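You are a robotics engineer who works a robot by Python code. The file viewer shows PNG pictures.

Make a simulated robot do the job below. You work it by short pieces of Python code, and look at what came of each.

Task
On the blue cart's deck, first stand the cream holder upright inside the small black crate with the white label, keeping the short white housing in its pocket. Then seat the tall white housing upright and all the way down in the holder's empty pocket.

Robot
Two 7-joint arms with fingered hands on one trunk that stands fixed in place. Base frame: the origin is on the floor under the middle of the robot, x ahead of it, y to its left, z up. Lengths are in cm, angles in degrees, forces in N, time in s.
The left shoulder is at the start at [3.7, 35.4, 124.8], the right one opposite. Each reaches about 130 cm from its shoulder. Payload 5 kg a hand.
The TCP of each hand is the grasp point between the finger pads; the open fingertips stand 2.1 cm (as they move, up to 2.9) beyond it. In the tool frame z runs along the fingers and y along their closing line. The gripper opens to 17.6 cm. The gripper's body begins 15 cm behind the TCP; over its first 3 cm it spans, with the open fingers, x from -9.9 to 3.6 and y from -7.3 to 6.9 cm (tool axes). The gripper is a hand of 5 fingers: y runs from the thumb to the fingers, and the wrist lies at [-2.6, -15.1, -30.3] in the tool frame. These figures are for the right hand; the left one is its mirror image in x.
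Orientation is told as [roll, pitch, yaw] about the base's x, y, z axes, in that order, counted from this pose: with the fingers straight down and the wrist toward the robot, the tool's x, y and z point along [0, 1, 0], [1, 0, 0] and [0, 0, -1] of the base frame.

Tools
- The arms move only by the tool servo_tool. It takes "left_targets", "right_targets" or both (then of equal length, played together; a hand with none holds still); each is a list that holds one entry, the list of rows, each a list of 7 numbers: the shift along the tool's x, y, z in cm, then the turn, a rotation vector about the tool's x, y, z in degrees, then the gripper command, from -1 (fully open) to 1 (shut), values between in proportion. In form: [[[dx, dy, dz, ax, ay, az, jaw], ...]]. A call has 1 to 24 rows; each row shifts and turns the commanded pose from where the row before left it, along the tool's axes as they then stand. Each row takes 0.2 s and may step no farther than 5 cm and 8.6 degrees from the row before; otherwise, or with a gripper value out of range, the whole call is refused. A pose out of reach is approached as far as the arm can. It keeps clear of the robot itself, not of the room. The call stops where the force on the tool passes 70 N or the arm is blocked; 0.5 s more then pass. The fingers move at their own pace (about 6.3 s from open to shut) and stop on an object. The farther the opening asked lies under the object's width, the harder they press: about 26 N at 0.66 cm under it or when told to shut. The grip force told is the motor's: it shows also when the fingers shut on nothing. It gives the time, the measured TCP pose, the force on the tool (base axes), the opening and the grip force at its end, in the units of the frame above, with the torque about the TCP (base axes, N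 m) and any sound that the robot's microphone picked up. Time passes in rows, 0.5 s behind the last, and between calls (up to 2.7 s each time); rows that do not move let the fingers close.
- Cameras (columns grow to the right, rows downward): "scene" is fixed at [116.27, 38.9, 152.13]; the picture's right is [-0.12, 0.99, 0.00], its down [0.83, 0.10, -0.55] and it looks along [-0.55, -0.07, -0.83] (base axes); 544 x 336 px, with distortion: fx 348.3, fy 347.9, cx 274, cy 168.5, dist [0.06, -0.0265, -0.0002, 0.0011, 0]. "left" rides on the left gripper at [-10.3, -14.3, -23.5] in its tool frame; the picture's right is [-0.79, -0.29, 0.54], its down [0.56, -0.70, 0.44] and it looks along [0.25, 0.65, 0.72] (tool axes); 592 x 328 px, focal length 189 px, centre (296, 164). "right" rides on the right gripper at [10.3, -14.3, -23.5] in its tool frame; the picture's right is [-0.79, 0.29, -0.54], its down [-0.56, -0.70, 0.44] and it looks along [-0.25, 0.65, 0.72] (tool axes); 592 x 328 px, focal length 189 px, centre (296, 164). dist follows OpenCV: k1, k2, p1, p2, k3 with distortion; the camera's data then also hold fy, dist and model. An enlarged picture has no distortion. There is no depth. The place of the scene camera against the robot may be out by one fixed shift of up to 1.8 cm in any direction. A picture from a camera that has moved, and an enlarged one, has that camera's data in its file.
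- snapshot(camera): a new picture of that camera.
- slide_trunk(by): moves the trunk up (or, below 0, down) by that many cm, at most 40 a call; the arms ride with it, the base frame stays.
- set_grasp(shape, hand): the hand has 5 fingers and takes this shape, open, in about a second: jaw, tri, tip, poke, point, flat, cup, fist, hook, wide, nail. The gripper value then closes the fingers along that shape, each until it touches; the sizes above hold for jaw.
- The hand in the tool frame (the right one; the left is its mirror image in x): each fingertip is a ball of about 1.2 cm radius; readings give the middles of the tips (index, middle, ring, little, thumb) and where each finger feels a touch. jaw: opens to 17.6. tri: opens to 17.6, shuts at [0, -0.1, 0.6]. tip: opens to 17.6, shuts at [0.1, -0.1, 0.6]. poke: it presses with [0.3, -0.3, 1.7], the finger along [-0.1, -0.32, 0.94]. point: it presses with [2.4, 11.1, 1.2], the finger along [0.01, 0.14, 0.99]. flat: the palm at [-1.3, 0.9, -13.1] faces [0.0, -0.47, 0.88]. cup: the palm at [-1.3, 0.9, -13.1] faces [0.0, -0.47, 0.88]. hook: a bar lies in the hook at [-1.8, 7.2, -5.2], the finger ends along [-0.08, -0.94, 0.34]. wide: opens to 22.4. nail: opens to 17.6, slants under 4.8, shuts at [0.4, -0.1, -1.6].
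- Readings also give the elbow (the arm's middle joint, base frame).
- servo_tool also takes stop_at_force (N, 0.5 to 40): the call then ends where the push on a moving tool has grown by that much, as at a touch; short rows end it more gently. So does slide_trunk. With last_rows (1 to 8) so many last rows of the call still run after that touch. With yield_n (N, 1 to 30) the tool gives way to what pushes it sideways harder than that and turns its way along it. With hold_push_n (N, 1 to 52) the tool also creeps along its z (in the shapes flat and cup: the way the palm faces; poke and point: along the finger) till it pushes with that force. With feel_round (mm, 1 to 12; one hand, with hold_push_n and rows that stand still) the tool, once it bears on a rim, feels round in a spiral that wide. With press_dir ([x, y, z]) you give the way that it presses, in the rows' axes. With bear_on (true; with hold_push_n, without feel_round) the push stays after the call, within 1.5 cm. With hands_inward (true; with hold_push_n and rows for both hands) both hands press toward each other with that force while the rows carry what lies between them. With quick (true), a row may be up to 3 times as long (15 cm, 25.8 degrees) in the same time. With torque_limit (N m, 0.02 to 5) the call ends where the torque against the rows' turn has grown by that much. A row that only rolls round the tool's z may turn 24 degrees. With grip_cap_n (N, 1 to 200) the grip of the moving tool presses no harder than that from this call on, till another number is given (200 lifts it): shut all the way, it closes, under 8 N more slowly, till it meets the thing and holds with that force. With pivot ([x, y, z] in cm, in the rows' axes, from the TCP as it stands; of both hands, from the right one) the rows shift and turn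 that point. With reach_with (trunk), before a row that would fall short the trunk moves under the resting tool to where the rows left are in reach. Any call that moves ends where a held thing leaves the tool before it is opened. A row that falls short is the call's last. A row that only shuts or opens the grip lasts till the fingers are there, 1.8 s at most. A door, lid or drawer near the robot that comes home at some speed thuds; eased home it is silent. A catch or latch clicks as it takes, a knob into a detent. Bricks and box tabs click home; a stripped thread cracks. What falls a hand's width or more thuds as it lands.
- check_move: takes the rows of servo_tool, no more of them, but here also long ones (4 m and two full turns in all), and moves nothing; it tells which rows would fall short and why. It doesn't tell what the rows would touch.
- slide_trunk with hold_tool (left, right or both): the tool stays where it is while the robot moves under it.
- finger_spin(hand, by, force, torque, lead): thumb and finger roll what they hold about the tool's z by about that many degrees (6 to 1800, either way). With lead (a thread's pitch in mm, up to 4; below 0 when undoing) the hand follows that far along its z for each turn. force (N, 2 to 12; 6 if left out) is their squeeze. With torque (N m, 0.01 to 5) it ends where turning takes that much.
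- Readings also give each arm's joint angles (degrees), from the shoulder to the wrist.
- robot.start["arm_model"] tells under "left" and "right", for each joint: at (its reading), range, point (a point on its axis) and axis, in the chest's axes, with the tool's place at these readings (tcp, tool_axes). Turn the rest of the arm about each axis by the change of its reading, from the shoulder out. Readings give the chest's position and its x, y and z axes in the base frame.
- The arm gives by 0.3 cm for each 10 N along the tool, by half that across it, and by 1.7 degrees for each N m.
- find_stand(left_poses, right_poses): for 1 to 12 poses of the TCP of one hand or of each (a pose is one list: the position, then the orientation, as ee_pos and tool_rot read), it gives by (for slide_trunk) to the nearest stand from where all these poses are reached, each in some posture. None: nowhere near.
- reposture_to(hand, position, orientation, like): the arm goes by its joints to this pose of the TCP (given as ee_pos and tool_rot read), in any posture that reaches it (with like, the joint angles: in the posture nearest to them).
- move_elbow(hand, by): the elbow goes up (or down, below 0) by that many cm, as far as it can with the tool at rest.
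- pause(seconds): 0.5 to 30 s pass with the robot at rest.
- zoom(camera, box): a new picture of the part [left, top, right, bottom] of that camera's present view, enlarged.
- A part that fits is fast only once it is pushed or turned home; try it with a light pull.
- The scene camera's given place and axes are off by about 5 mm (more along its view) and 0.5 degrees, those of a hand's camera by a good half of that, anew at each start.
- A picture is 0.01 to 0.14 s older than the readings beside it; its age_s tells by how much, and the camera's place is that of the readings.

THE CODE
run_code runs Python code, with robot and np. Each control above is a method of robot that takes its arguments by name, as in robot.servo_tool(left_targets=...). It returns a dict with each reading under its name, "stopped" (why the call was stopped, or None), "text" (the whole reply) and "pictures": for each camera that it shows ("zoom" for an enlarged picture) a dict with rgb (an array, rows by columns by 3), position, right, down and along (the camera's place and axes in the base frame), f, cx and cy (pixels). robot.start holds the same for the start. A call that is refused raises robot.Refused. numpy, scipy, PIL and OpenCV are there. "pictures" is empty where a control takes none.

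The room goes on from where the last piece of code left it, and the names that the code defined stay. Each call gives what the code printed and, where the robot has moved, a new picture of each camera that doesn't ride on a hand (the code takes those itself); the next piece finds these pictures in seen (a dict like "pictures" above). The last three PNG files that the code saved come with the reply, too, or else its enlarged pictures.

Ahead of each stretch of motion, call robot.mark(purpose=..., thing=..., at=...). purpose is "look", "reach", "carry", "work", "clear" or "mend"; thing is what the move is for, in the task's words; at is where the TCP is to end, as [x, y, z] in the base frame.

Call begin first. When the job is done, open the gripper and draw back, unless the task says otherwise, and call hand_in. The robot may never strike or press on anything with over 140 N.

Request:
begin()

```text
The code runs in /workdir/runs/start0.
time_s: 0.0
left_ee_pos: [52.99, 70.05, 87.66]
left_tool_rot: [0.1, 0.1, 0.0]
left_wrist_force: [1.0, 0.2, 0.3]
left_wrist_torque: [-0.01, 0.02, -0.01]
left_grip_width: 17.53
left_gripper_force: 0.0
left_shape: jaw
left_fingertips: [[-1.1, 10.0, 0.61], [1.9, 9.96, 0.75], [4.83, 10.09, -0.01], [7.47, 9.8, -3.19], [0.02, -10.09, 0.43]]
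left_joint angles: [-10.0, 45.7, 39.4, 126.6, 57.1, -90.1, 4.0]
left_elbow: [-1.48, 72.93, 92.13]
right_ee_pos: [80.64, 4.15, 94.56]
right_tool_rot: [-0.1, 0.0, -0.1]
right_wrist_force: [-0.1, -0.7, 0.5]
right_wrist_torque: [0.0, -0.02, -0.01]
right_grip_width: 17.55
right_gripper_force: 0.0
right_shape: jaw
right_fingertips: [[1.07, 9.95, 0.55], [-1.91, 9.95, 0.69], [-4.74, 10.04, -0.04], [-7.5, 9.83, -3.23], [-0.05, -10.08, 0.43]]
right_joint angles: [102.8, 12.8, -99.7, 94.7, -120.1, 77.7, -92.4]
right_elbow: [52.92, -42.9, 132.17]
trunk travel left (down, up): [-40.7, 39.4]
chest position: [3.42, -0.08, 124.93]
chest axes: [[0.9967, -0.0002, -0.0807], [0.0002, 1.0, -0.0002], [0.0807, 0.0001, 0.9967]]
at 0 s; pictures: scene
```

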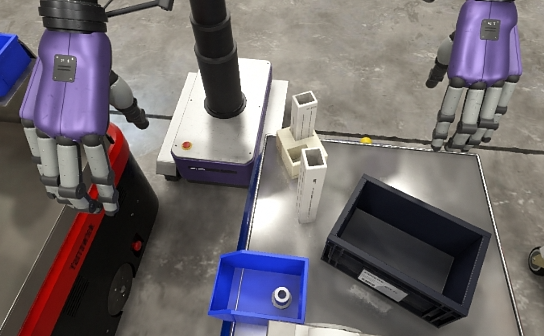

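```python
from PIL import Image
import cv2
print(robot.start.keys())
print(robot.start['text'])
print(robot.start['arm_model'])
for k,v in robot.start['pictures'].items(): print(k,{a:b for a,b in v.items() if a!='rgb'})
z1=robot.zoom(camera='scene',box=[250,80,370,230])
print(z1['text']); print({a:b for a,b in z1['pictures']['zoom'].items() if a!='rgb'}, z1['pictures']['zoom']['rgb'].shape)
z2=robot.zoom(camera='scene',box=[300,160,510,336])
z3=robot.zoom(camera='scene',box=[0,0,544,336])
```

```text
dict_keys(['stopped', 'text', 'time_s', 'left_ee_pos', 'left_tool_rot', 'left_wrist_force', 'left_wrist_torque', 'left_grip_width', 'left_gripper_force', 'left_shape', 'left_fingertips', 'left_joint angles', 'left_elbow', 'right_ee_pos', 'right_tool_rot', 'right_wrist_force', 'right_wrist_torque', 'right_grip_width', 'right_gripper_force', 'right_shape', 'right_fingertips', 'right_joint angles', 'right_elbow', 'trunk travel left (down, up)', 'chest position', 'chest axes', 'pictures', 'arm_model'])
time_s: 0.0
left_ee_pos: [52.99, 70.05, 87.66]
left_tool_rot: [0.1, 0.1, 0.0]
left_wrist_force: [1.0, 0.2, 0.3]
left_wrist_torque: [-0.01, 0.02, -0.01]
left_grip_width: 17.53
left_gripper_force: 0.0
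left_shape: jaw
left_fingertips: [[-1.1, 10.0, 0.61], [1.9, 9.96, 0.75], [4.83, 10.09, -0.01], [7.47, 9.8, -3.19], [0.02, -10.09, 0.43]]
left_joint angles: [-10.0, 45.7, 39.4, 126.6, 57.1, -90.1, 4.0]
left_elbow: [-1.48, 72.93, 92.13]
right_ee_pos: [80.64, 4.15, 94.56]
right_tool_rot: [-0.1, 0.0, -0.1]
right_wrist_force: [-0.1, -0.7, 0.5]
right_wrist_torque: [0.0, -0.02, -0.01]
right_grip_width: 17.55
right_gripper_force: 0.0
right_shape: jaw
right_fingertips: [[1.07, 9.95, 0.55], [-1.91, 9.95, 0.69], [-4.74, 10.04, -0.04], [-7.5, 9.83, -3.23], [-0.05, -10.08, 0.43]]
right_joint angles: [102.8, 12.8, -99.7, 94.7, -120.1, 77.7, -92.4]
right_elbow: [52.92, -42.9, 132.17]
trunk travel left (down, up): [-40.7, 39.4]
chest position: [3.42, -0.08, 124.93]
chest axes: [[0.9967, -0.0002, -0.0807], [0.0002, 1.0, -0.0002], [0.0807, 0.0001, 0.9967]]
{'left': {'at': [-9.97, 45.65, 39.38, 126.6, 57.06, -90.06, 4.0], 'range': [[-66.0, 170.0], [-23.0, 147.0], [-147.0, 147.0], [2.0, 144.0], [-164.0, 164.0], [-115.0, 115.0], [-172.0, 172.0]], 'point': [[0.22, 26.82, -0.05], [0.22, 35.39, -0.05], [-1.45, 46.1, -10.38], [-2.26, 72.73, -33.3], [10.1, 74.77, -24.71], [33.19, 72.56, -3.64], [36.9, 72.58, -7.7]], 'axis': [[0.0, -1.0, -0.0002], [0.9873, 0.0, -0.1591], [0.1112, -0.7152, 0.69], [0.5385, -0.5402, -0.6467], [-0.7368, 0.0704, -0.6724], [-0.0502, -0.9975, -0.0494], [-0.6735, -0.0027, 0.7392]], 'slides': [False, False, False, False, False, False, False], 'tcp': [51.02, 70.03, -32.38], 'tool_axes': [[-0.0013, 1.0, 0.0024], [0.9957, 0.0011, 0.093], [0.093, 0.0025, -0.9957]]}, 'right': {'at': [102.77, 12.8, -99.66, 94.66, -120.08, 77.68, -92.36], 'range': [[-66.0, 170.0], [-23.0, 147.0], [-147.0, 147.0], [2.0, 144.0], [-164.0, 164.0], [-115.0, 115.0], [-172.0, 172.0]], 'point': [[0.22, -26.86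, -0.06], [0.22, -35.43, -0.06], [14.41, -38.75, 3.37], [48.46, -42.96, 10.96], [54.57, -29.09, 9.85], [60.02, 1.49, 5.78], [63.73, 1.49, 1.72]], 'axis': [[0.0, -1.0, -0.0002], [0.2348, 0.0002, -0.972], [0.9479, -0.2216, 0.229], [-0.1954, 0.1636, 0.967], [0.1739, 0.9761, -0.13], [-0.7373, 0.0416, -0.6743], [0.6749, 0.0001, -0.7379]], 'slides': [False, False, False, False, False, False, False], 'tcp': [77.9, 4.12, -22.92], 'tool_axes': [[0.0002, 1.0, 0.0003], [0.9955, -0.0003, 0.0949], [0.0949, 0.0003, -0.9955]]}}
scene {'position': array([116.27,  38.9 , 152.13]), 'right': array([-0.1247,  0.9922,  0.    ]), 'down': array([ 0.8279,  0.104 , -0.5512]), 'along': array([-0.5469, -0.0687, -0.8344]), 'f': 348.3, 'cx': 274.0, 'cy': 168.5, 'fy': 347.9, 'dist': array([ 0.06  , -0.0265, -0.0002,  0.0011,  0.    ]), 'model': 'radial', 'age_s': 0.037}
right {'position': array([ 66.36,  14.38, 118.06]), 'right': array([ 0.2863, -0.7911,  0.5405]), 'down': array([-0.7026, -0.5569, -0.4429]), 'along': array([ 0.6514, -0.253 , -0.7153]), 'f': 188.8, 'cx': 296.0, 'cy': 164.0, 'age_s': 0.016}
left {'position': array([ 38.85,  59.6 , 111.28]), 'right': array([-0.2886, -0.7893, -0.5418]), 'down': array([-0.7031,  0.5588, -0.4396]), 'along': array([ 0.6498,  0.2541, -0.7164]), 'f': 188.8, 'cx': 296.0, 'cy': 164.0, 'age_s': 0.02}
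2.22 times; it has an f, cx and cy of its own
{'position': array([116.27,  38.9 , 152.13]), 'right': array([-0.1247,  0.9922,  0.    ]), 'down': array([ 0.8279,  0.104 , -0.5512]), 'along': array([-0.5469, -0.0687, -0.8344]), 'f': 774.5, 'cx': 192.4, 'cy': 196.1, 'age_s': 0.037} (333, 544, 3)
at 0 s; pictures: 002_zoom.png, 003_zoom.png, 004_zoom.png
```

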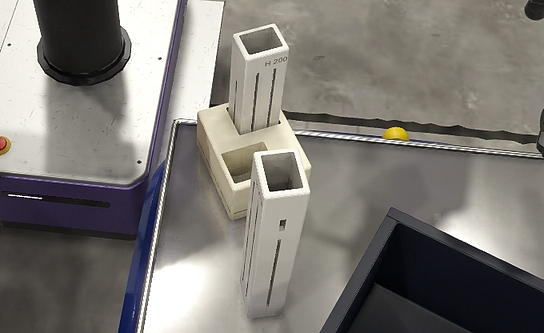

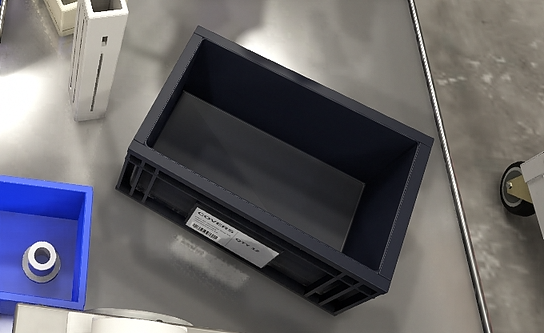

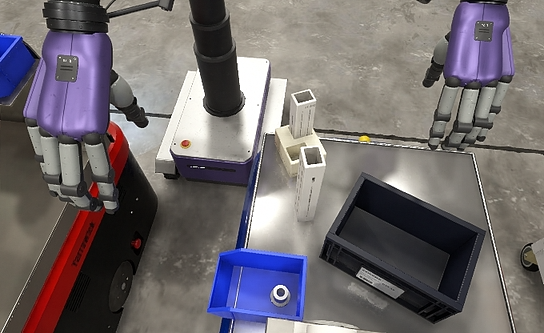

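```python
def save(p,name,s=2):
    im=Image.fromarray(p['rgb']); im=im.resize((im.width*s,im.height*s),Image.LANCZOS); im.save(name)
L0=robot.snapshot(camera='left')['pictures']['left']
R0=robot.snapshot(camera='right')['pictures']['right']
S0=robot.snapshot(camera='scene')['pictures']['scene']
save(L0,'L0.png');save(R0,'R0.png');save(S0,'S0.png')
```

```text
at 0 s; pictures: L0.png, R0.png, S0.png
```

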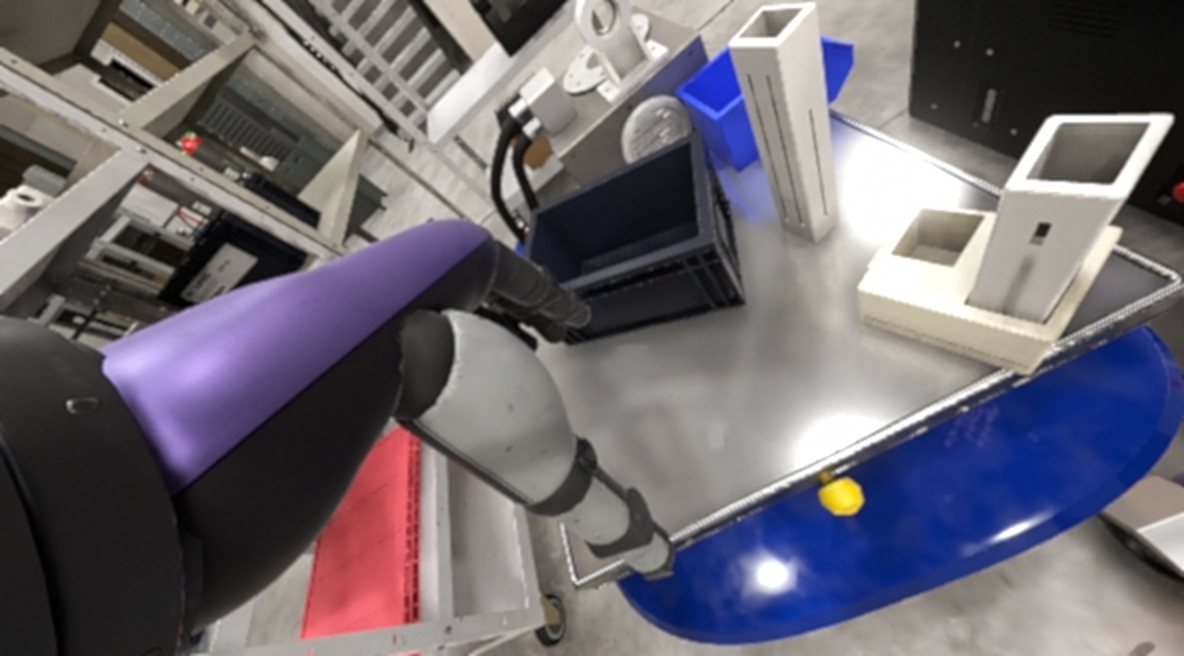

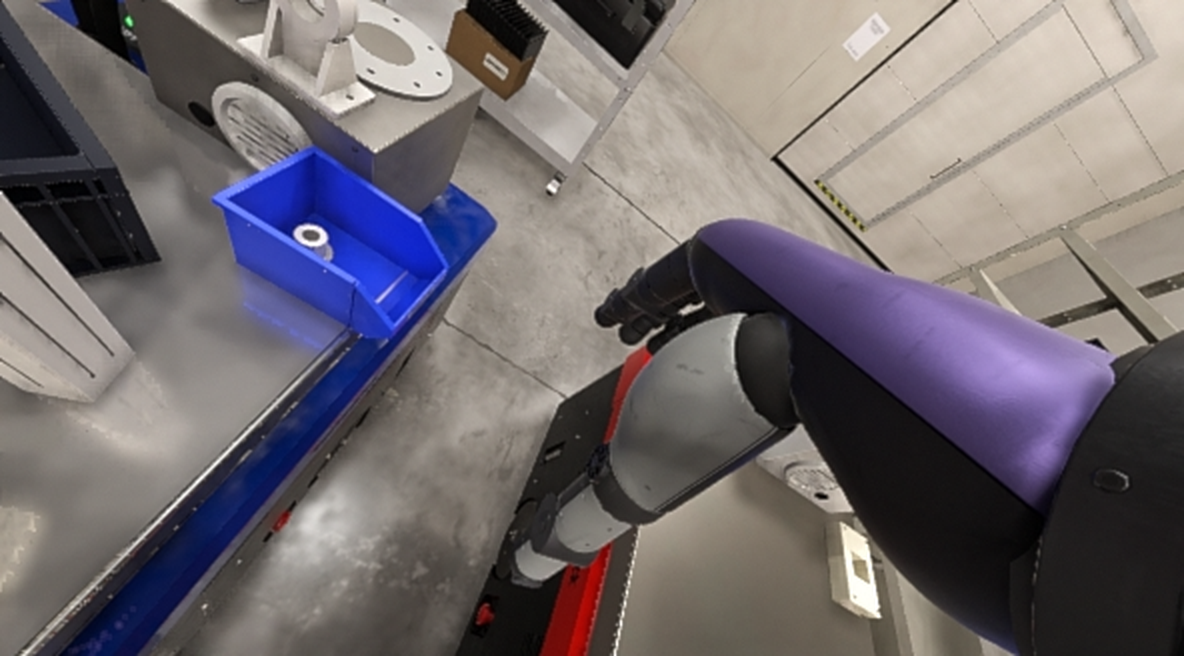

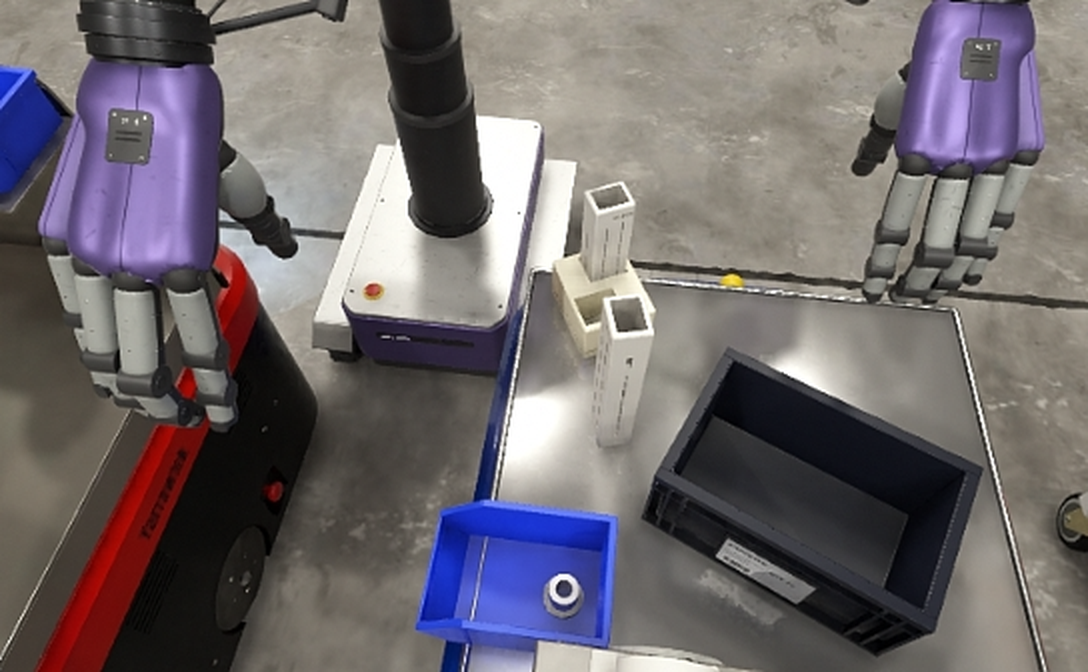

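```python
def zoom(cam,box,name,s=2):
    p=robot.zoom(camera=cam,box=box)['pictures']['zoom']; save(p,name,s); return p
SA=zoom('scene',[260,85,360,147],'SA.png')
SB=zoom('scene',[255,122,355,184],'SB.png')
SC=zoom('scene',[260,168,360,230],'SC.png')
for p in (SA,SB,SC): print(p['f'],p['cx'],p['cy'],p['rgb'].shape)
```

```text
1871.6 79.7 447.7 (333, 544, 3)
1869.2 106.4 249.3 (333, 544, 3)
1871.6 79.4 2.5 (333, 544, 3)
at 0 s; pictures: SA.png, SB.png, SC.png
```

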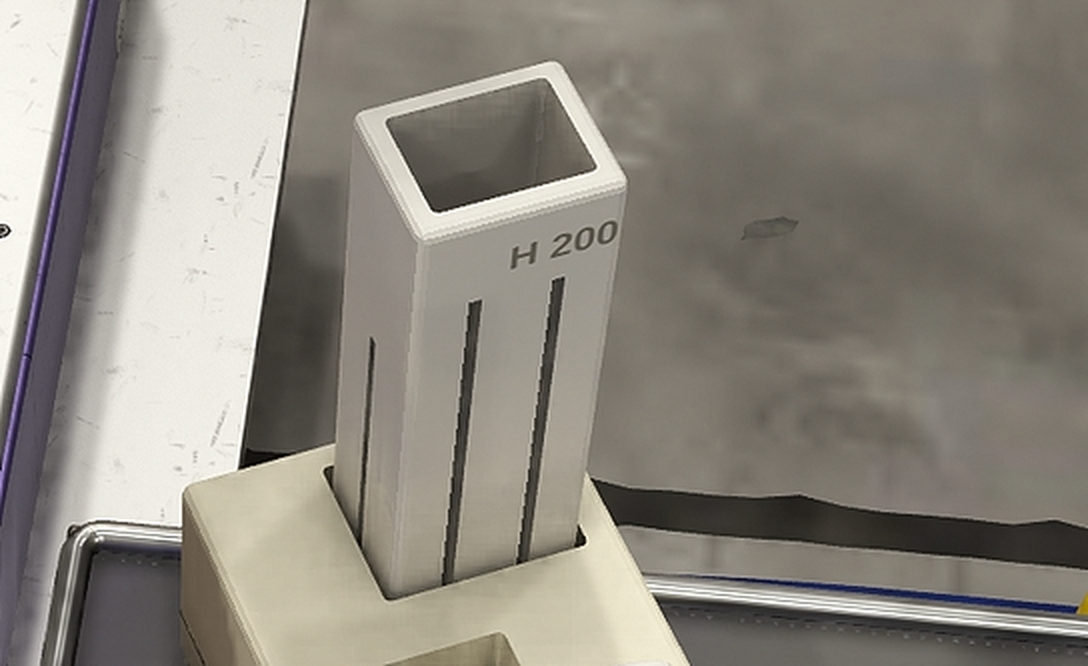

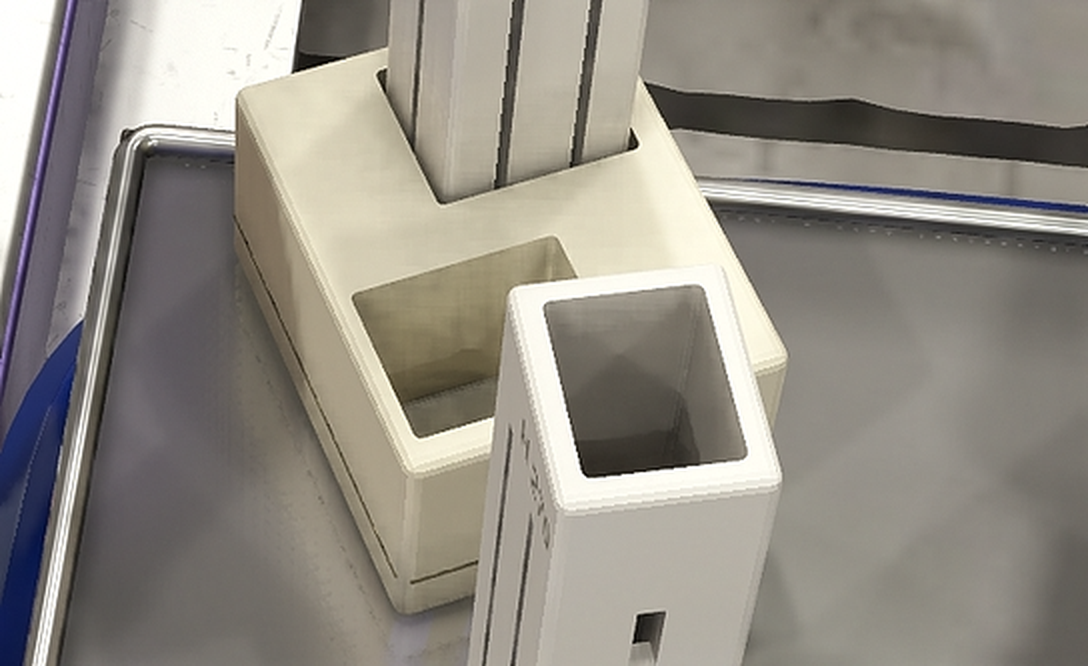

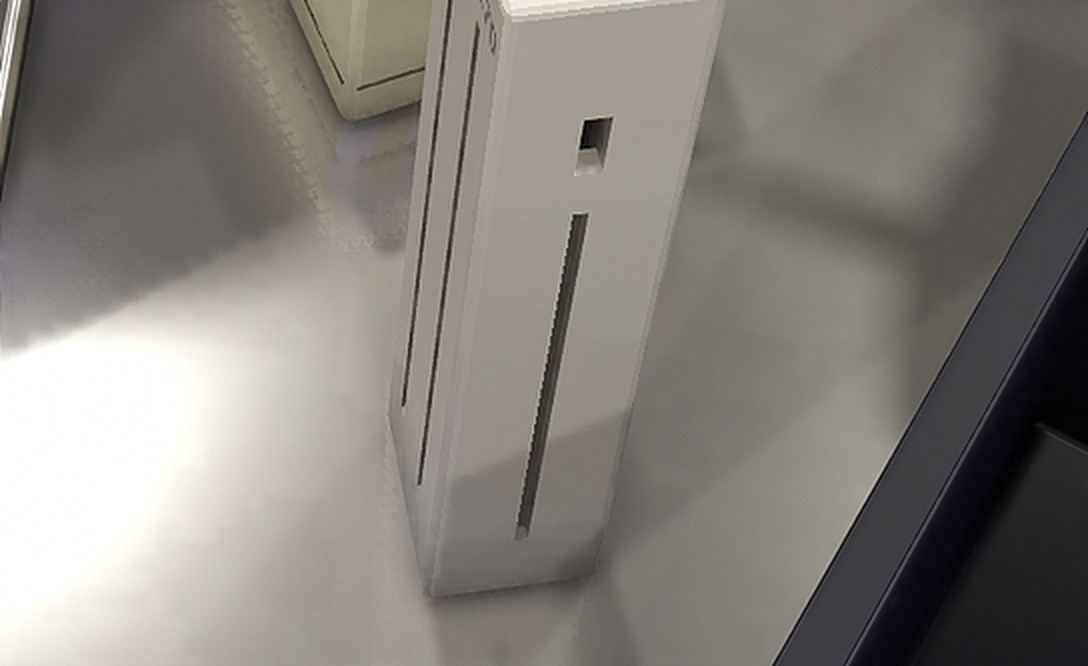

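```python
LA=zoom('left',[410,45,592,195],'LA.png')
LB=zoom('left',[330,0,450,130],'LB.png')
LC=zoom('left',[240,55,400,180],'LC.png')
for p in (LA,LB,LC): print(p['f'],p['cx'],p['cy'],p['rgb'].shape)
```

```text
412.8 -55.3 260.2 (328, 592, 3)
476.3 58.8 413.8 (328, 592, 3)
495.3 233.0 286.0 (328, 592, 3)
at 0 s; pictures: LA.png, LB.png, LC.png
```

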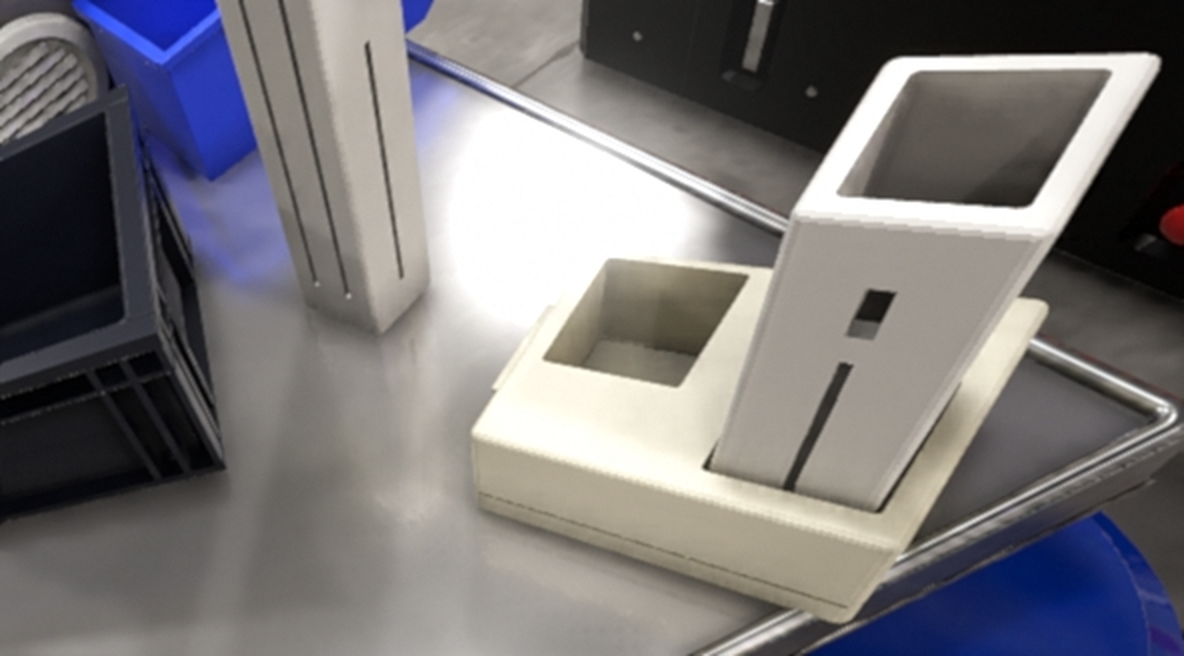

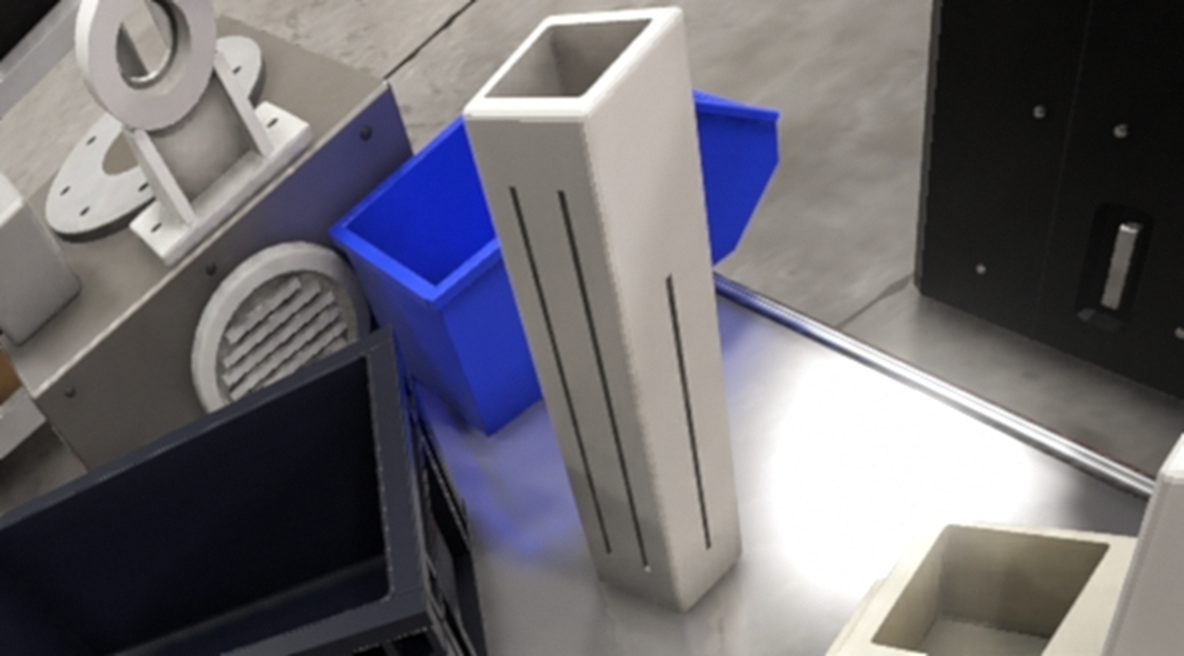

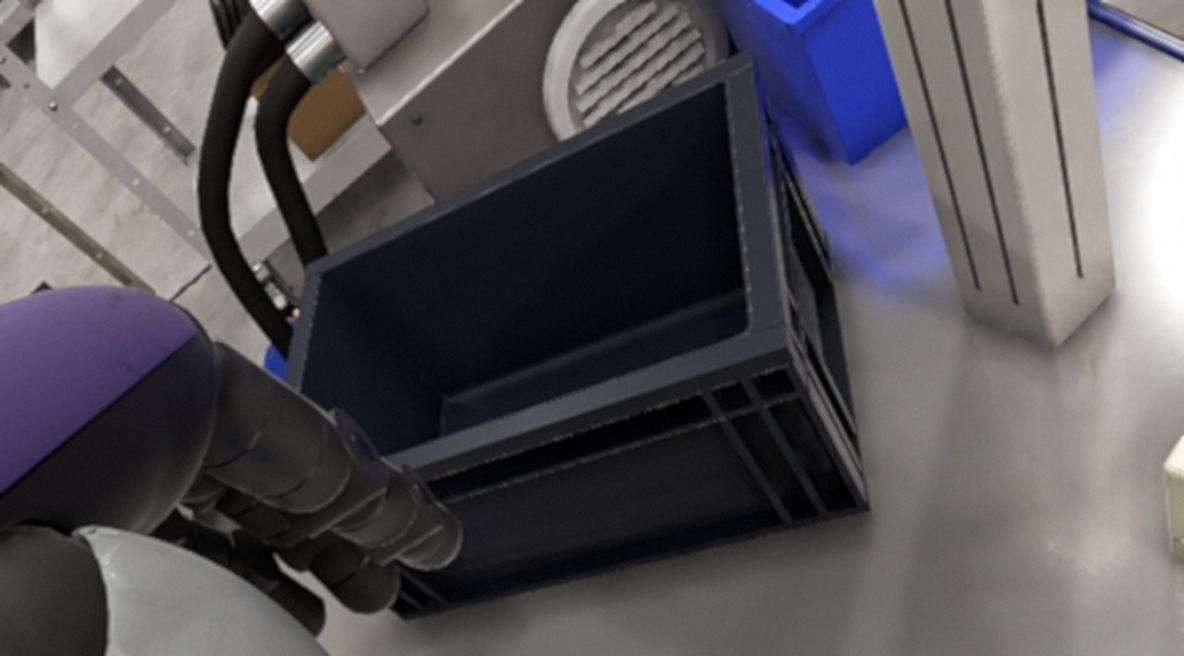

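```python
np.set_printoptions(precision=2,suppress=True,linewidth=160)
def ray(p,uv,s=2):
    u,v=uv[0]/s,uv[1]/s
    if 'dist' in p:
        K=np.array([[p['f'],0,p['cx']],[0,p['fy'],p['cy']],[0,0,1]])
        x,y=cv2.undistortPoints(np.array([[[u,v]]],float),K,np.array(p['dist']))[0,0]
    else:
        x,y=(u-p['cx'])/p['f'],(v-p['cy'])/p['f']
    d=np.array(p['along'])+x*np.array(p['right'])+y*np.array(p['down'])
    return np.array(p['position'],float),d/np.linalg.norm(d)
def tri(*obs):
    A=np.zeros((3,3));b=np.zeros(3);rs=[ray(*o) for o in obs]
    for o,d in rs:
        M=np.eye(3)-np.outer(d,d);A+=M;b+=M@o
    X=np.linalg.solve(A,b)
    return X,[round(float(np.linalg.norm(np.cross(X-o,d))),2) for o,d in rs]
def onz(p,uv,z,s=2):
    o,d=ray(p,uv,s);return o+d*(z-o[2])/d[2]
def proj(p,X,s=2):
    X=np.asarray(X,float)-p['position'];z=X@p['along']
    x=X@p['right']/z;y=X@p['down']/z
    if 'dist' in p:
        k1,k2,p1,p2,k3=p['dist'];r2=x*x+y*y;k=1+k1*r2+k2*r2*r2
        x,y=x*k+2*p1*x*y+p2*(r2+2*x*x),y*k+p1*(r2+2*y*y)+2*p2*x*y
    return np.stack([(p['cx']+p['f']*x)*s,(p['cy']+p.get('fy',p['f'])*y)*s],-1)
C={
'sh--':((SA,(386,121)),(LA,(1112,69))),
'sh-+':((SA,(546,77)),(LA,(1030,208))),
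'sh++':((SA,(597,168)),(LA,(836,195))),
'sh+-':((SA,(433,214)),(LA,(912,71))),
'ta--':((SB,(542,302)),(LB,(651,18))),
'ta-+':((SB,(705,284)),(LB,(580,97))),
'ta++':((SB,(748,458)),(LB,(482,98))),
'ta+-':((SB,(583,479)),(LB,(553,25))),
'ho--':((SB,(238,92)),(LA,(1048,302))),
'ho++':((SB,(789,360)),(LA,(472,436))),
'po--':((SB,(351,294)),(LA,(750,274))),
'po-+':((SB,(556,234)),(LA,(679,388))),
'po+-':((SB,(417,439)),(LA,(609,258))),
'p2++':((SB,(640,148)),(LA,(703,468))),
'tb++':((SC,(598,575)),(LB,(600,580))),
'cr--':((S0,(729,347)),(LC,(787,342))),
'cr+-':((S0,(655,475)),(LC,(748,52))),
'cr++':((S0,(935,631)),(LC,(308,267))),
}
P={}
for k,o in C.items():
    P[k],e=tri(*o);print(k,P[k],e)
SD=zoom('scene',[315,168,495,330],'SD.png')
```

```text
sh-- [50.47 36.19 86.79] [0.03, 0.03]
sh-+ [48.57 39.91 86.88] [0.0, 0.0]
sh++ [51.38 41.32 86.81] [0.02, 0.02]
sh+- [53.3  37.57 86.7 ] [0.02, 0.02]
ta-- [71.31 39.84 91.96] [0.05, 0.05]
ta-+ [70.41 42.97 91.96] [0.14, 0.14]
ta++ [74.48 44.02 91.88] [0.14, 0.14]
ta+- [75.29 40.84 91.79] [0.18, 0.18]
ho-- [51.01 31.38 72.91] [0.02, 0.02]
ho++ [57.9  46.58 72.63] [0.19, 0.19]
po-- [57.48 35.14 72.96] [0.05, 0.05]
po-+ [54.86 40.31 73.04] [0.1, 0.1]
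po+- [61.71 37.25 72.76] [0.11, 0.11]
p2++ [51.69 42.29 73.12] [0.15, 0.15]
tb++ [74.97 44.62 65.25] [0.31, 0.31]
cr-- [67.55 54.76 79.9 ] [0.39, 0.39]
cr+- [85.28 46.7  79.59] [0.17, 0.17]
cr++ [97.69 73.41 79.58] [0.45, 0.45]
at 0 s; pictures: SD.png
```

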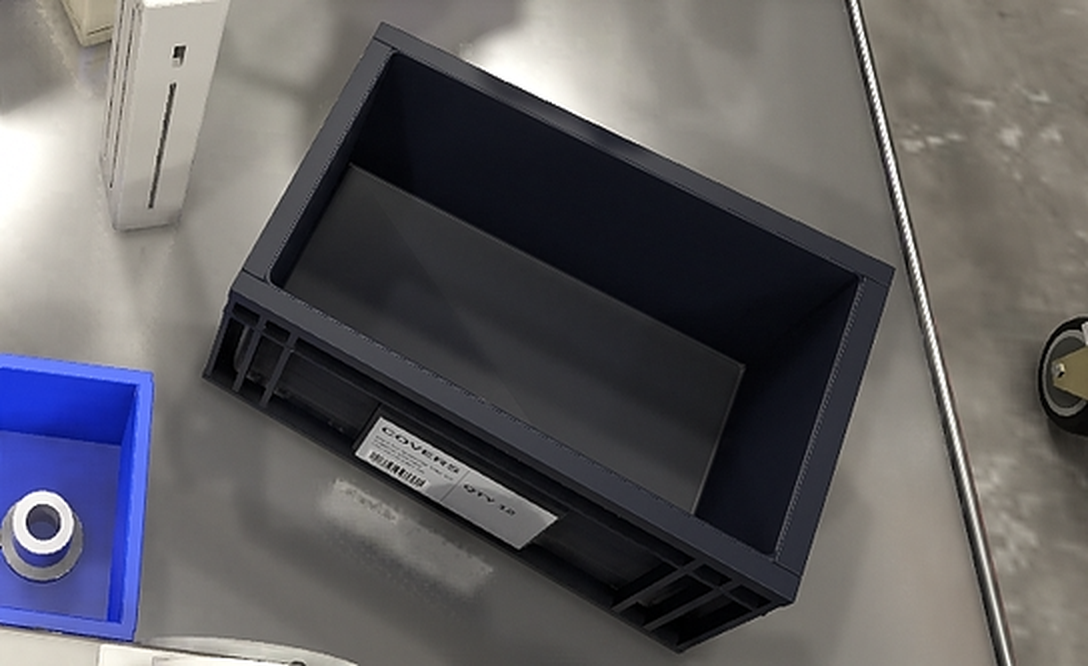

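```python
def quad(name,p,pts,z):
    Q=np.array([onz(p,q,z) for q in pts]);print(name,'centre',Q.mean(0))
    for i in range(len(Q)):
        d=Q[(i+1)%len(Q)]-Q[i];print('   ',Q[i],'len %.2f ang %.1f'%(np.linalg.norm(d),np.degrees(np.arctan2(d[1],d[0]))))
    return Q
crO=quad('crate outer',SD,[(382,22),(895,268),(793,603),(229,291)],79.7)
crI=quad('crate inner',SD,[(392,49),(863,277),(774,558),(267,282)],79.7)
quad('crate floor',SD,[(351,165),(744,366)],65.5)
quad('crate foot',SD,[(203,376),(680,652)],65)
shO=quad('short outer',SA,[(352,113),(557,59),(629,183),(421,243)],86.7)
taO=quad('tall outer',SB,[(507,286),(723,263),(783,483),(560,511)],91.8)
quad('tall foot',SC,[(388,415),(430,599),(598,575)],65)
quad('holder S',SB,[(236,92),(410,477),(790,360)],72.9)
quad('holder L',LA,[(1050,300),(893,555),(470,436)],72.9)
quad('pocket L',LA,[(609,257),(751,274),(679,388),(540,361)],72.9)
quad('pocket S',SB,[(556,234),(350,294),(417,439)],72.9)
quad('pocket2 S',SB,[(375,72),(440,205),(640,148)],72.9)
print(onz(SB,(402,617),65), onz(LA,(478,510),65), onz(LA,(848,622),65))
LD=zoom('left',[420,90,520,170],'LD.png')
LE=zoom('left',[480,100,592,195],'LE.png')
RA=zoom('right',[0,80,110,220],'RA.png')
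```

```text
crate outer centre [82.69 64.36 79.7 ]
    [67.47 55.02 79.7 ] len 29.68 ang 65.4
    [79.83 82.01 79.7 ] len 19.85 ang -24.7
    [97.86 73.71 79.7 ] len 29.66 ang -114.5
    [85.58 46.71 79.7 ] len 19.93 ang 155.3
crate inner centre [82.65 64.41 79.7 ]
    [69.3  55.58 79.7 ] len 27.09 ang 65.4
    [80.57 80.21 79.7 ] len 16.86 ang -24.7
    [95.89 73.15 79.7 ] len 26.85 ang -114.3
    [84.82 48.7  79.7 ] len 16.98 ang 156.1
crate floor centre [75.06 67.92 65.5 ]
    [69.62 55.95 65.5 ] len 26.30 ang 65.5
    [80.51 79.89 65.5 ] len 26.30 ang -114.5
crate foot centre [91.33 60.52 65.  ]
    [85.11 46.94 65.  ] len 29.87 ang 65.4
    [97.55 74.1  65.  ] len 29.87 ang -114.6
short outer centre [50.96 38.73 86.7 ]
    [50.19 35.32 86.7 ] len 5.41 ang 117.1
    [47.72 40.14 86.7 ] len 4.43 ang 26.7
    [51.68 42.13 86.7 ] len 5.42 ang -61.8
    [54.24 37.35 86.7 ] len 4.54 ang -153.4
tall outer centre [72.97 42.02 91.8 ]
    [70.91 39.16 91.8 ] len 4.42 ang 104.7
    [69.79 43.44 91.8 ] len 5.39 ang 15.3
    [74.99 44.86 91.8 ] len 4.41 ang -74.4
    [76.18 40.62 91.8 ] len 5.46 ang -164.5
tall foot centre [74.07 41.64 65.  ]
    [71.1  39.24 65.  ] len 5.27 ang 16.8
    [76.14 40.76 65.  ] len 4.34 ang 105.9
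    [74.95 44.93 65.  ] len 6.88 ang -124.1
holder S centre [57.42 38.46 72.9 ]
    [51.03 31.34 72.9 ] len 13.42 ang 26.3
    [63.06 37.28 72.9 ] len 10.65 ang 117.3
    [58.17 46.75 72.9 ] len 16.98 ang -114.9
holder L centre [51.69 39.54 72.9 ]
    [51.03 31.26 72.9 ] len 10.67 ang 116.5
    [46.27 40.82 72.9 ] len 12.84 ang 26.5
    [57.77 46.54 72.9 ] len 16.70 ang -113.8
pocket L centre [58.27 38.68 72.9 ]
    [61.64 37.19 72.9 ] len 4.69 ang -152.7
    [57.48 35.04 72.9 ] len 5.72 ang 116.9
    [54.89 40.13 72.9 ] len 4.74 ang 27.8
    [59.09 42.35 72.9 ] len 5.76 ang -63.7
pocket S centre [58.05 37.63 72.9 ]
    [54.81 40.4  72.9 ] len 5.88 ang -63.1
    [57.48 35.16 72.9 ] len 4.91 ang 26.5
    [61.87 37.35 72.9 ] len 7.68 ang 156.6
pocket2 S centre [51.89 38.24 72.9 ]
    [49.85 35.05 72.9 ] len 4.90 ang 26.6
    [54.23 37.24 72.9 ] len 5.82 ang 116.8
    [51.61 42.44 72.9 ] len 7.60 ang -103.4
[62.37 37.35 65.  ] [57.95 46.28 65.  ] [46.4  39.97 65.  ]
at 0 s; pictures: LD.png, LE.png, RA.png
```

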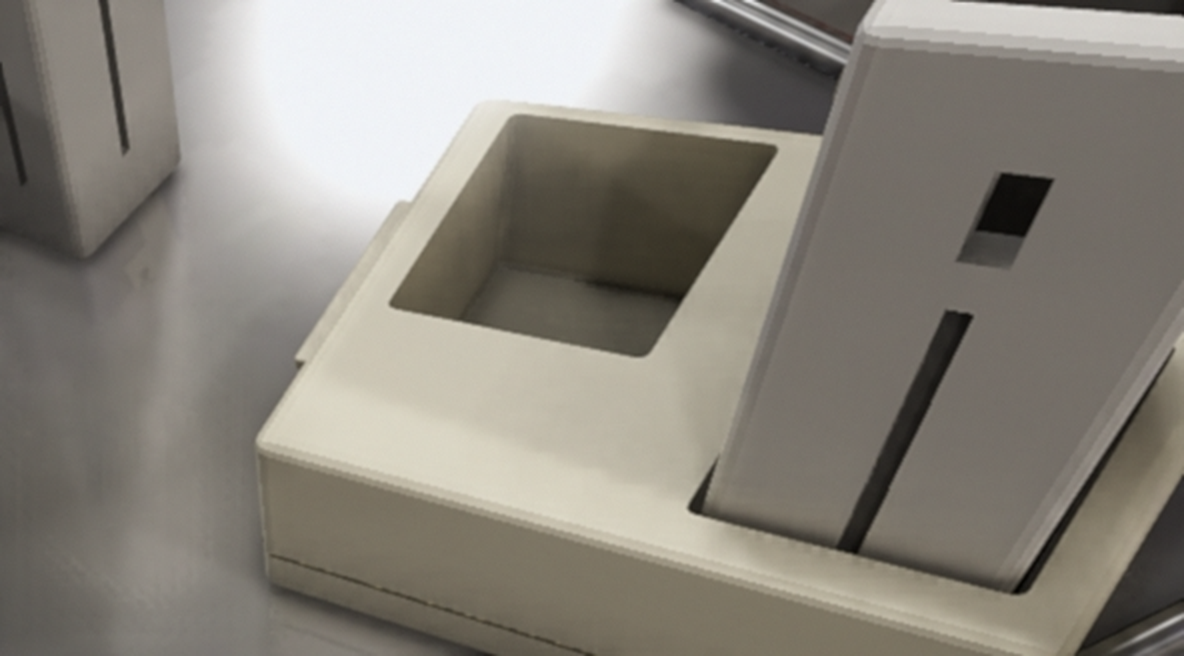

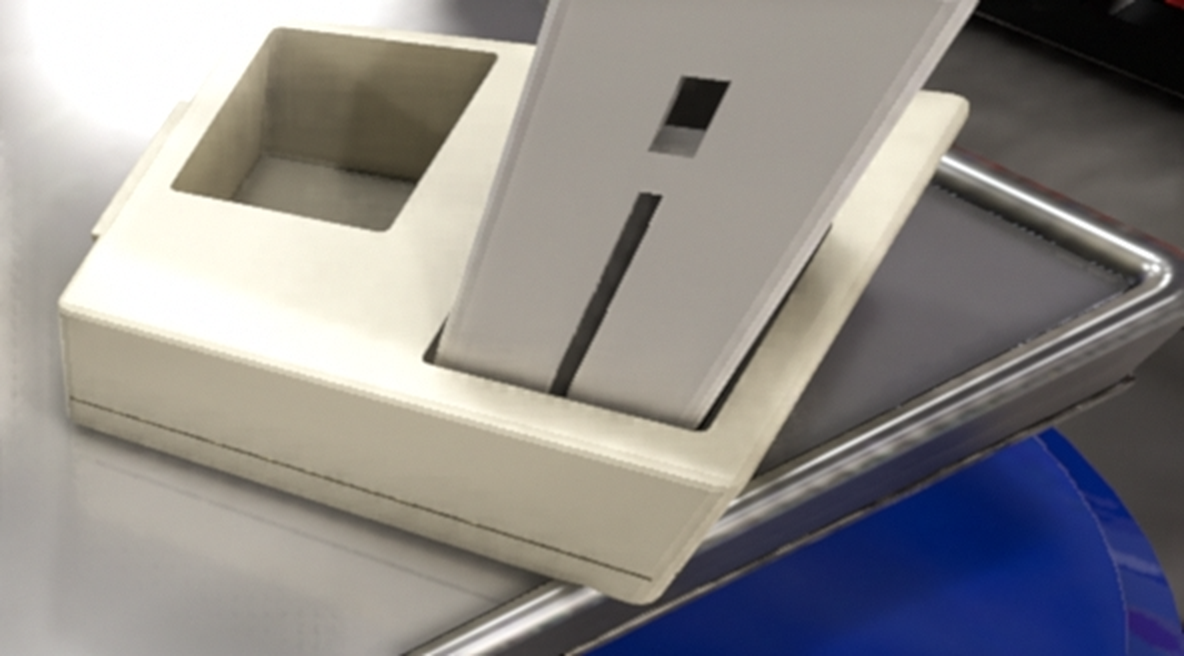

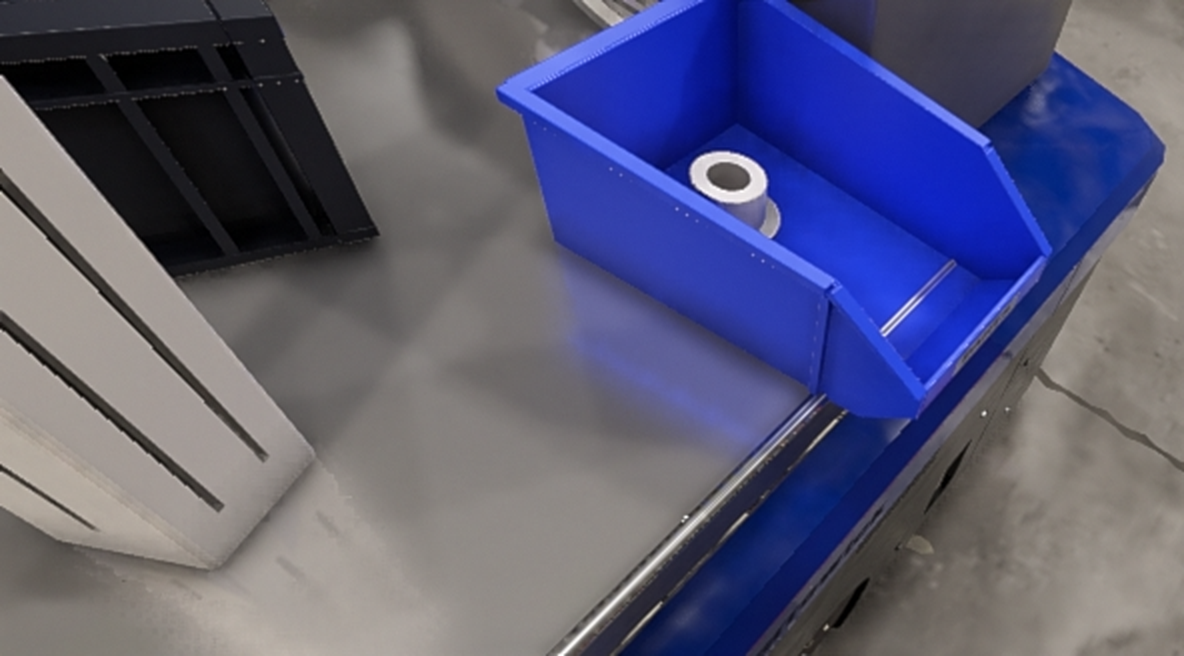

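```python
HL=zoom('scene',[410,0,540,160],'HL.png')
HR=zoom('scene',[10,20,160,225],'HR.png')
HC=zoom('left',[60,90,350,328],'HC.png')
def bright(p,name,g=0.5,s=2):
    a=(255*(p['rgb']/255.)**g).astype(np.uint8); save({'rgb':a},name,s)
bright(HC,'HC.png',0.55)
```

```text
at 0 s; pictures: HL.png, HR.png, HC.png
```

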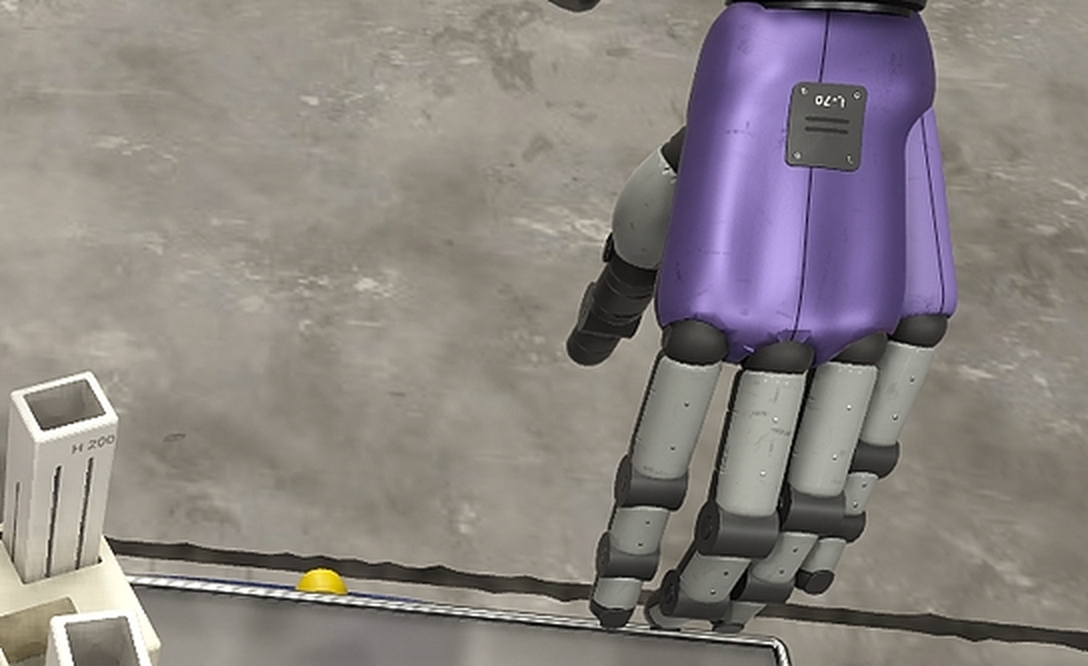

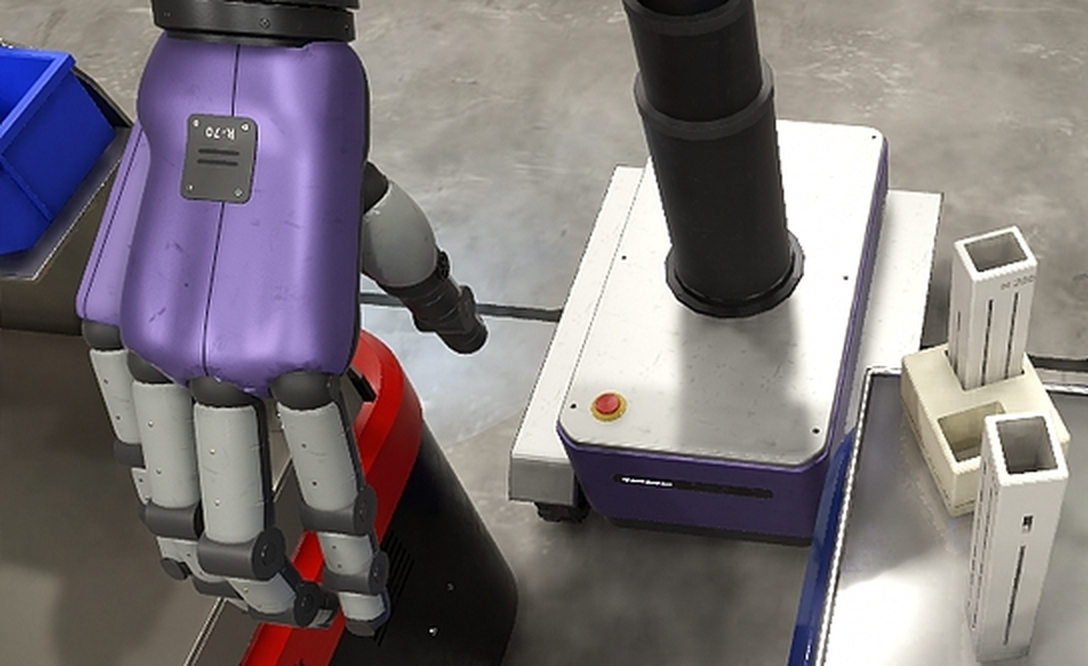

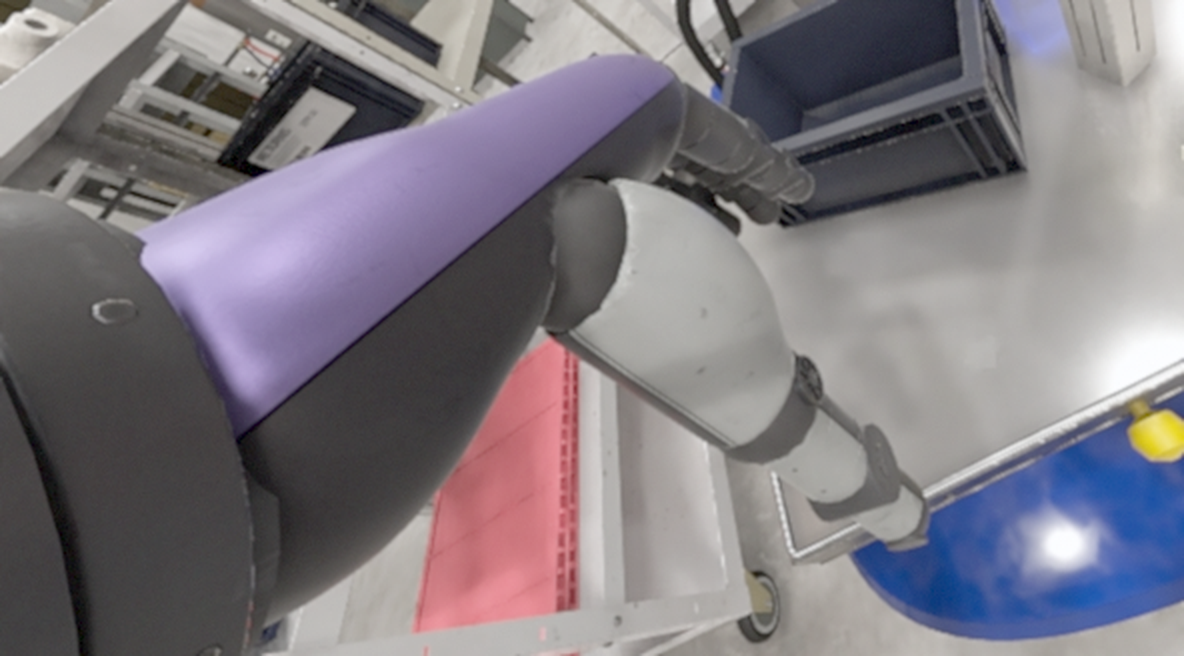

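```python
from scipy.spatial.transform import Rotation as Rot
R00=np.array([[0,1,0],[1,0,0],[0,0,-1.]]).T
def Rm(rpy): return Rot.from_euler('xyz',rpy,degrees=True).as_matrix()@R00
def rpy(R): return Rot.from_matrix(R@R00.T).as_euler('xyz',degrees=True)
def toolcam(p,pos,rot,mirror=False):
    R=Rm(rot);M=np.diag([-1,1,1.]) if mirror else np.eye(3)
    q=dict(p);q['position']=M@R.T@(np.array(p['position'])-np.array(pos))
    for k in('right','down','along'): q[k]=M@R.T@np.array(p[k])
    return q
st=robot.start
tHL=toolcam(HL,st['left_ee_pos'],st['left_tool_rot']);tHC=toolcam(HC,st['left_ee_pos'],st['left_tool_rot'])
tHR=toolcam(HR,st['right_ee_pos'],st['right_tool_rot'],True)
for t in (tHL,tHR,tHC): print(proj(t,np.array(st['left_fingertips'])).round(0).tolist())
J={'iMCP':((695,345),(305,385)),'iPIP':((655,487),(337,512)),'iDIP':((630,562),(355,572)),'mMCP':((778,360),(222,395)),'rMCP':((855,350),(160,370)),'lMCP':((920,328),(105,335)),
'mPIP':((737,530),(240,552)),'rPIP':((815,510),(178,517)),'lPIP':((868,458),(140,455)),'mDIP':((695,598),(285,598)),'ttip':((590,343),(465,332))}
for k,(a,b) in J.items(): print(k,*tri((tHL,a),(tHR,b)))
print('tbase',*tri((tHL,(692,152)),(tHR,(360,188)),(tHC,(575,255))))
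print('tMCP',*tri((tHL,(635,262)),(tHR,(415,275)),(tHC,(775,410))))
print('tIP',*tri((tHL,(610,310)),(tHR,(445,310)),(tHC,(850,475))))
```

```text
[[595.0, 608.0], [649.0, 614.0], [711.0, 613.0], [788.0, 577.0], [576.0, 352.0]]
[[362.0, 611.0], [313.0, 605.0], [256.0, 595.0], [186.0, 558.0], [460.0, 338.0]]
[[798.0, 188.0], [766.0, 214.0], [727.0, 231.0], [666.0, 236.0], [899.0, 518.0]]
iMCP [ -0.78   3.96 -12.79] [0.41, 0.41]
iPIP [-0.43  6.92 -5.55] [0.57, 0.57]
iDIP [-0.04  8.11 -0.86] [0.53, 0.53]
mMCP [  2.46   5.58 -13.61] [0.5, 0.5]
rMCP [  6.31   4.41 -13.56] [0.53, 0.53]
lMCP [  9.38   3.15 -14.22] [0.45, 0.45]
mPIP [ 2.6  10.62 -6.91] [0.52, 0.52]
rPIP [ 6.46  9.2  -7.3 ] [0.55, 0.55]
lPIP [ 8.98  6.61 -8.71] [0.46, 0.46]
mDIP [ 3.14 10.21 -0.88] [0.49, 0.49]
ttip [  1.01 -11.78   1.47] [0.48, 0.48]
tbase [ -1.69  -5.19 -17.28] [0.62, 0.43, 0.22]
tMCP [-0.83 -7.25 -8.72] [0.52, 0.38, 0.16]
tIP [-0.32 -8.86 -3.87] [0.64, 0.47, 0.18]
at 0 s; pictures: none, as the robot has not moved
```

```python
def tips_w(r,h='left'): return np.array(r[h+'_ee_pos'])+np.array(r[h+'_fingertips'])@Rm(r[h+'_tool_rot']).T
def overlay(p,name,pts=None,rad=None,segs=None,s=2,g=1.0):
    a=(255*(p['rgb']/255.)**g).astype(np.uint8)
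    im=cv2.resize(a,None,fx=s,fy=s,interpolation=cv2.INTER_CUBIC)
    if pts is not None:
        for X in pts:
            z=(X-p['position'])@p['along']
            if z<1: continue
            u=proj(p,X,s);r=rad*p['f']*s/z if rad else 3
            cv2.circle(im,(int(u[0]),int(u[1])),int(r),(255,0,0),1,cv2.LINE_AA)
    for A,B in (segs or []):
        if min((A-p['position'])@p['along'],(B-p['position'])@p['along'])<1: continue
        a_,b_=proj(p,A,s)-.5,proj(p,B,s)-.5
        cv2.line(im,tuple((a_*16).astype(int).tolist()),tuple((b_*16).astype(int).tolist()),(255,0,0),1,cv2.LINE_AA,4)
    Image.fromarray(im).save(name)
T1=zoom('scene',[415,60,505,160],'T1.png');overlay(T1,'T1.png',tips_w(st),1.2,g=0.7)
T2=zoom('scene',[95,95,185,145],'T2.png');overlay(T2,'T2.png',tips_w(st,'right'),1.2,g=0.7)
T3=zoom('scene',[40,170,130,225],'T3.png');overlay(T3,'T3.png',tips_w(st,'right'),1.2,g=0.7)
```

```text
at 0 s; pictures: T1.png, T2.png, T3.png
```

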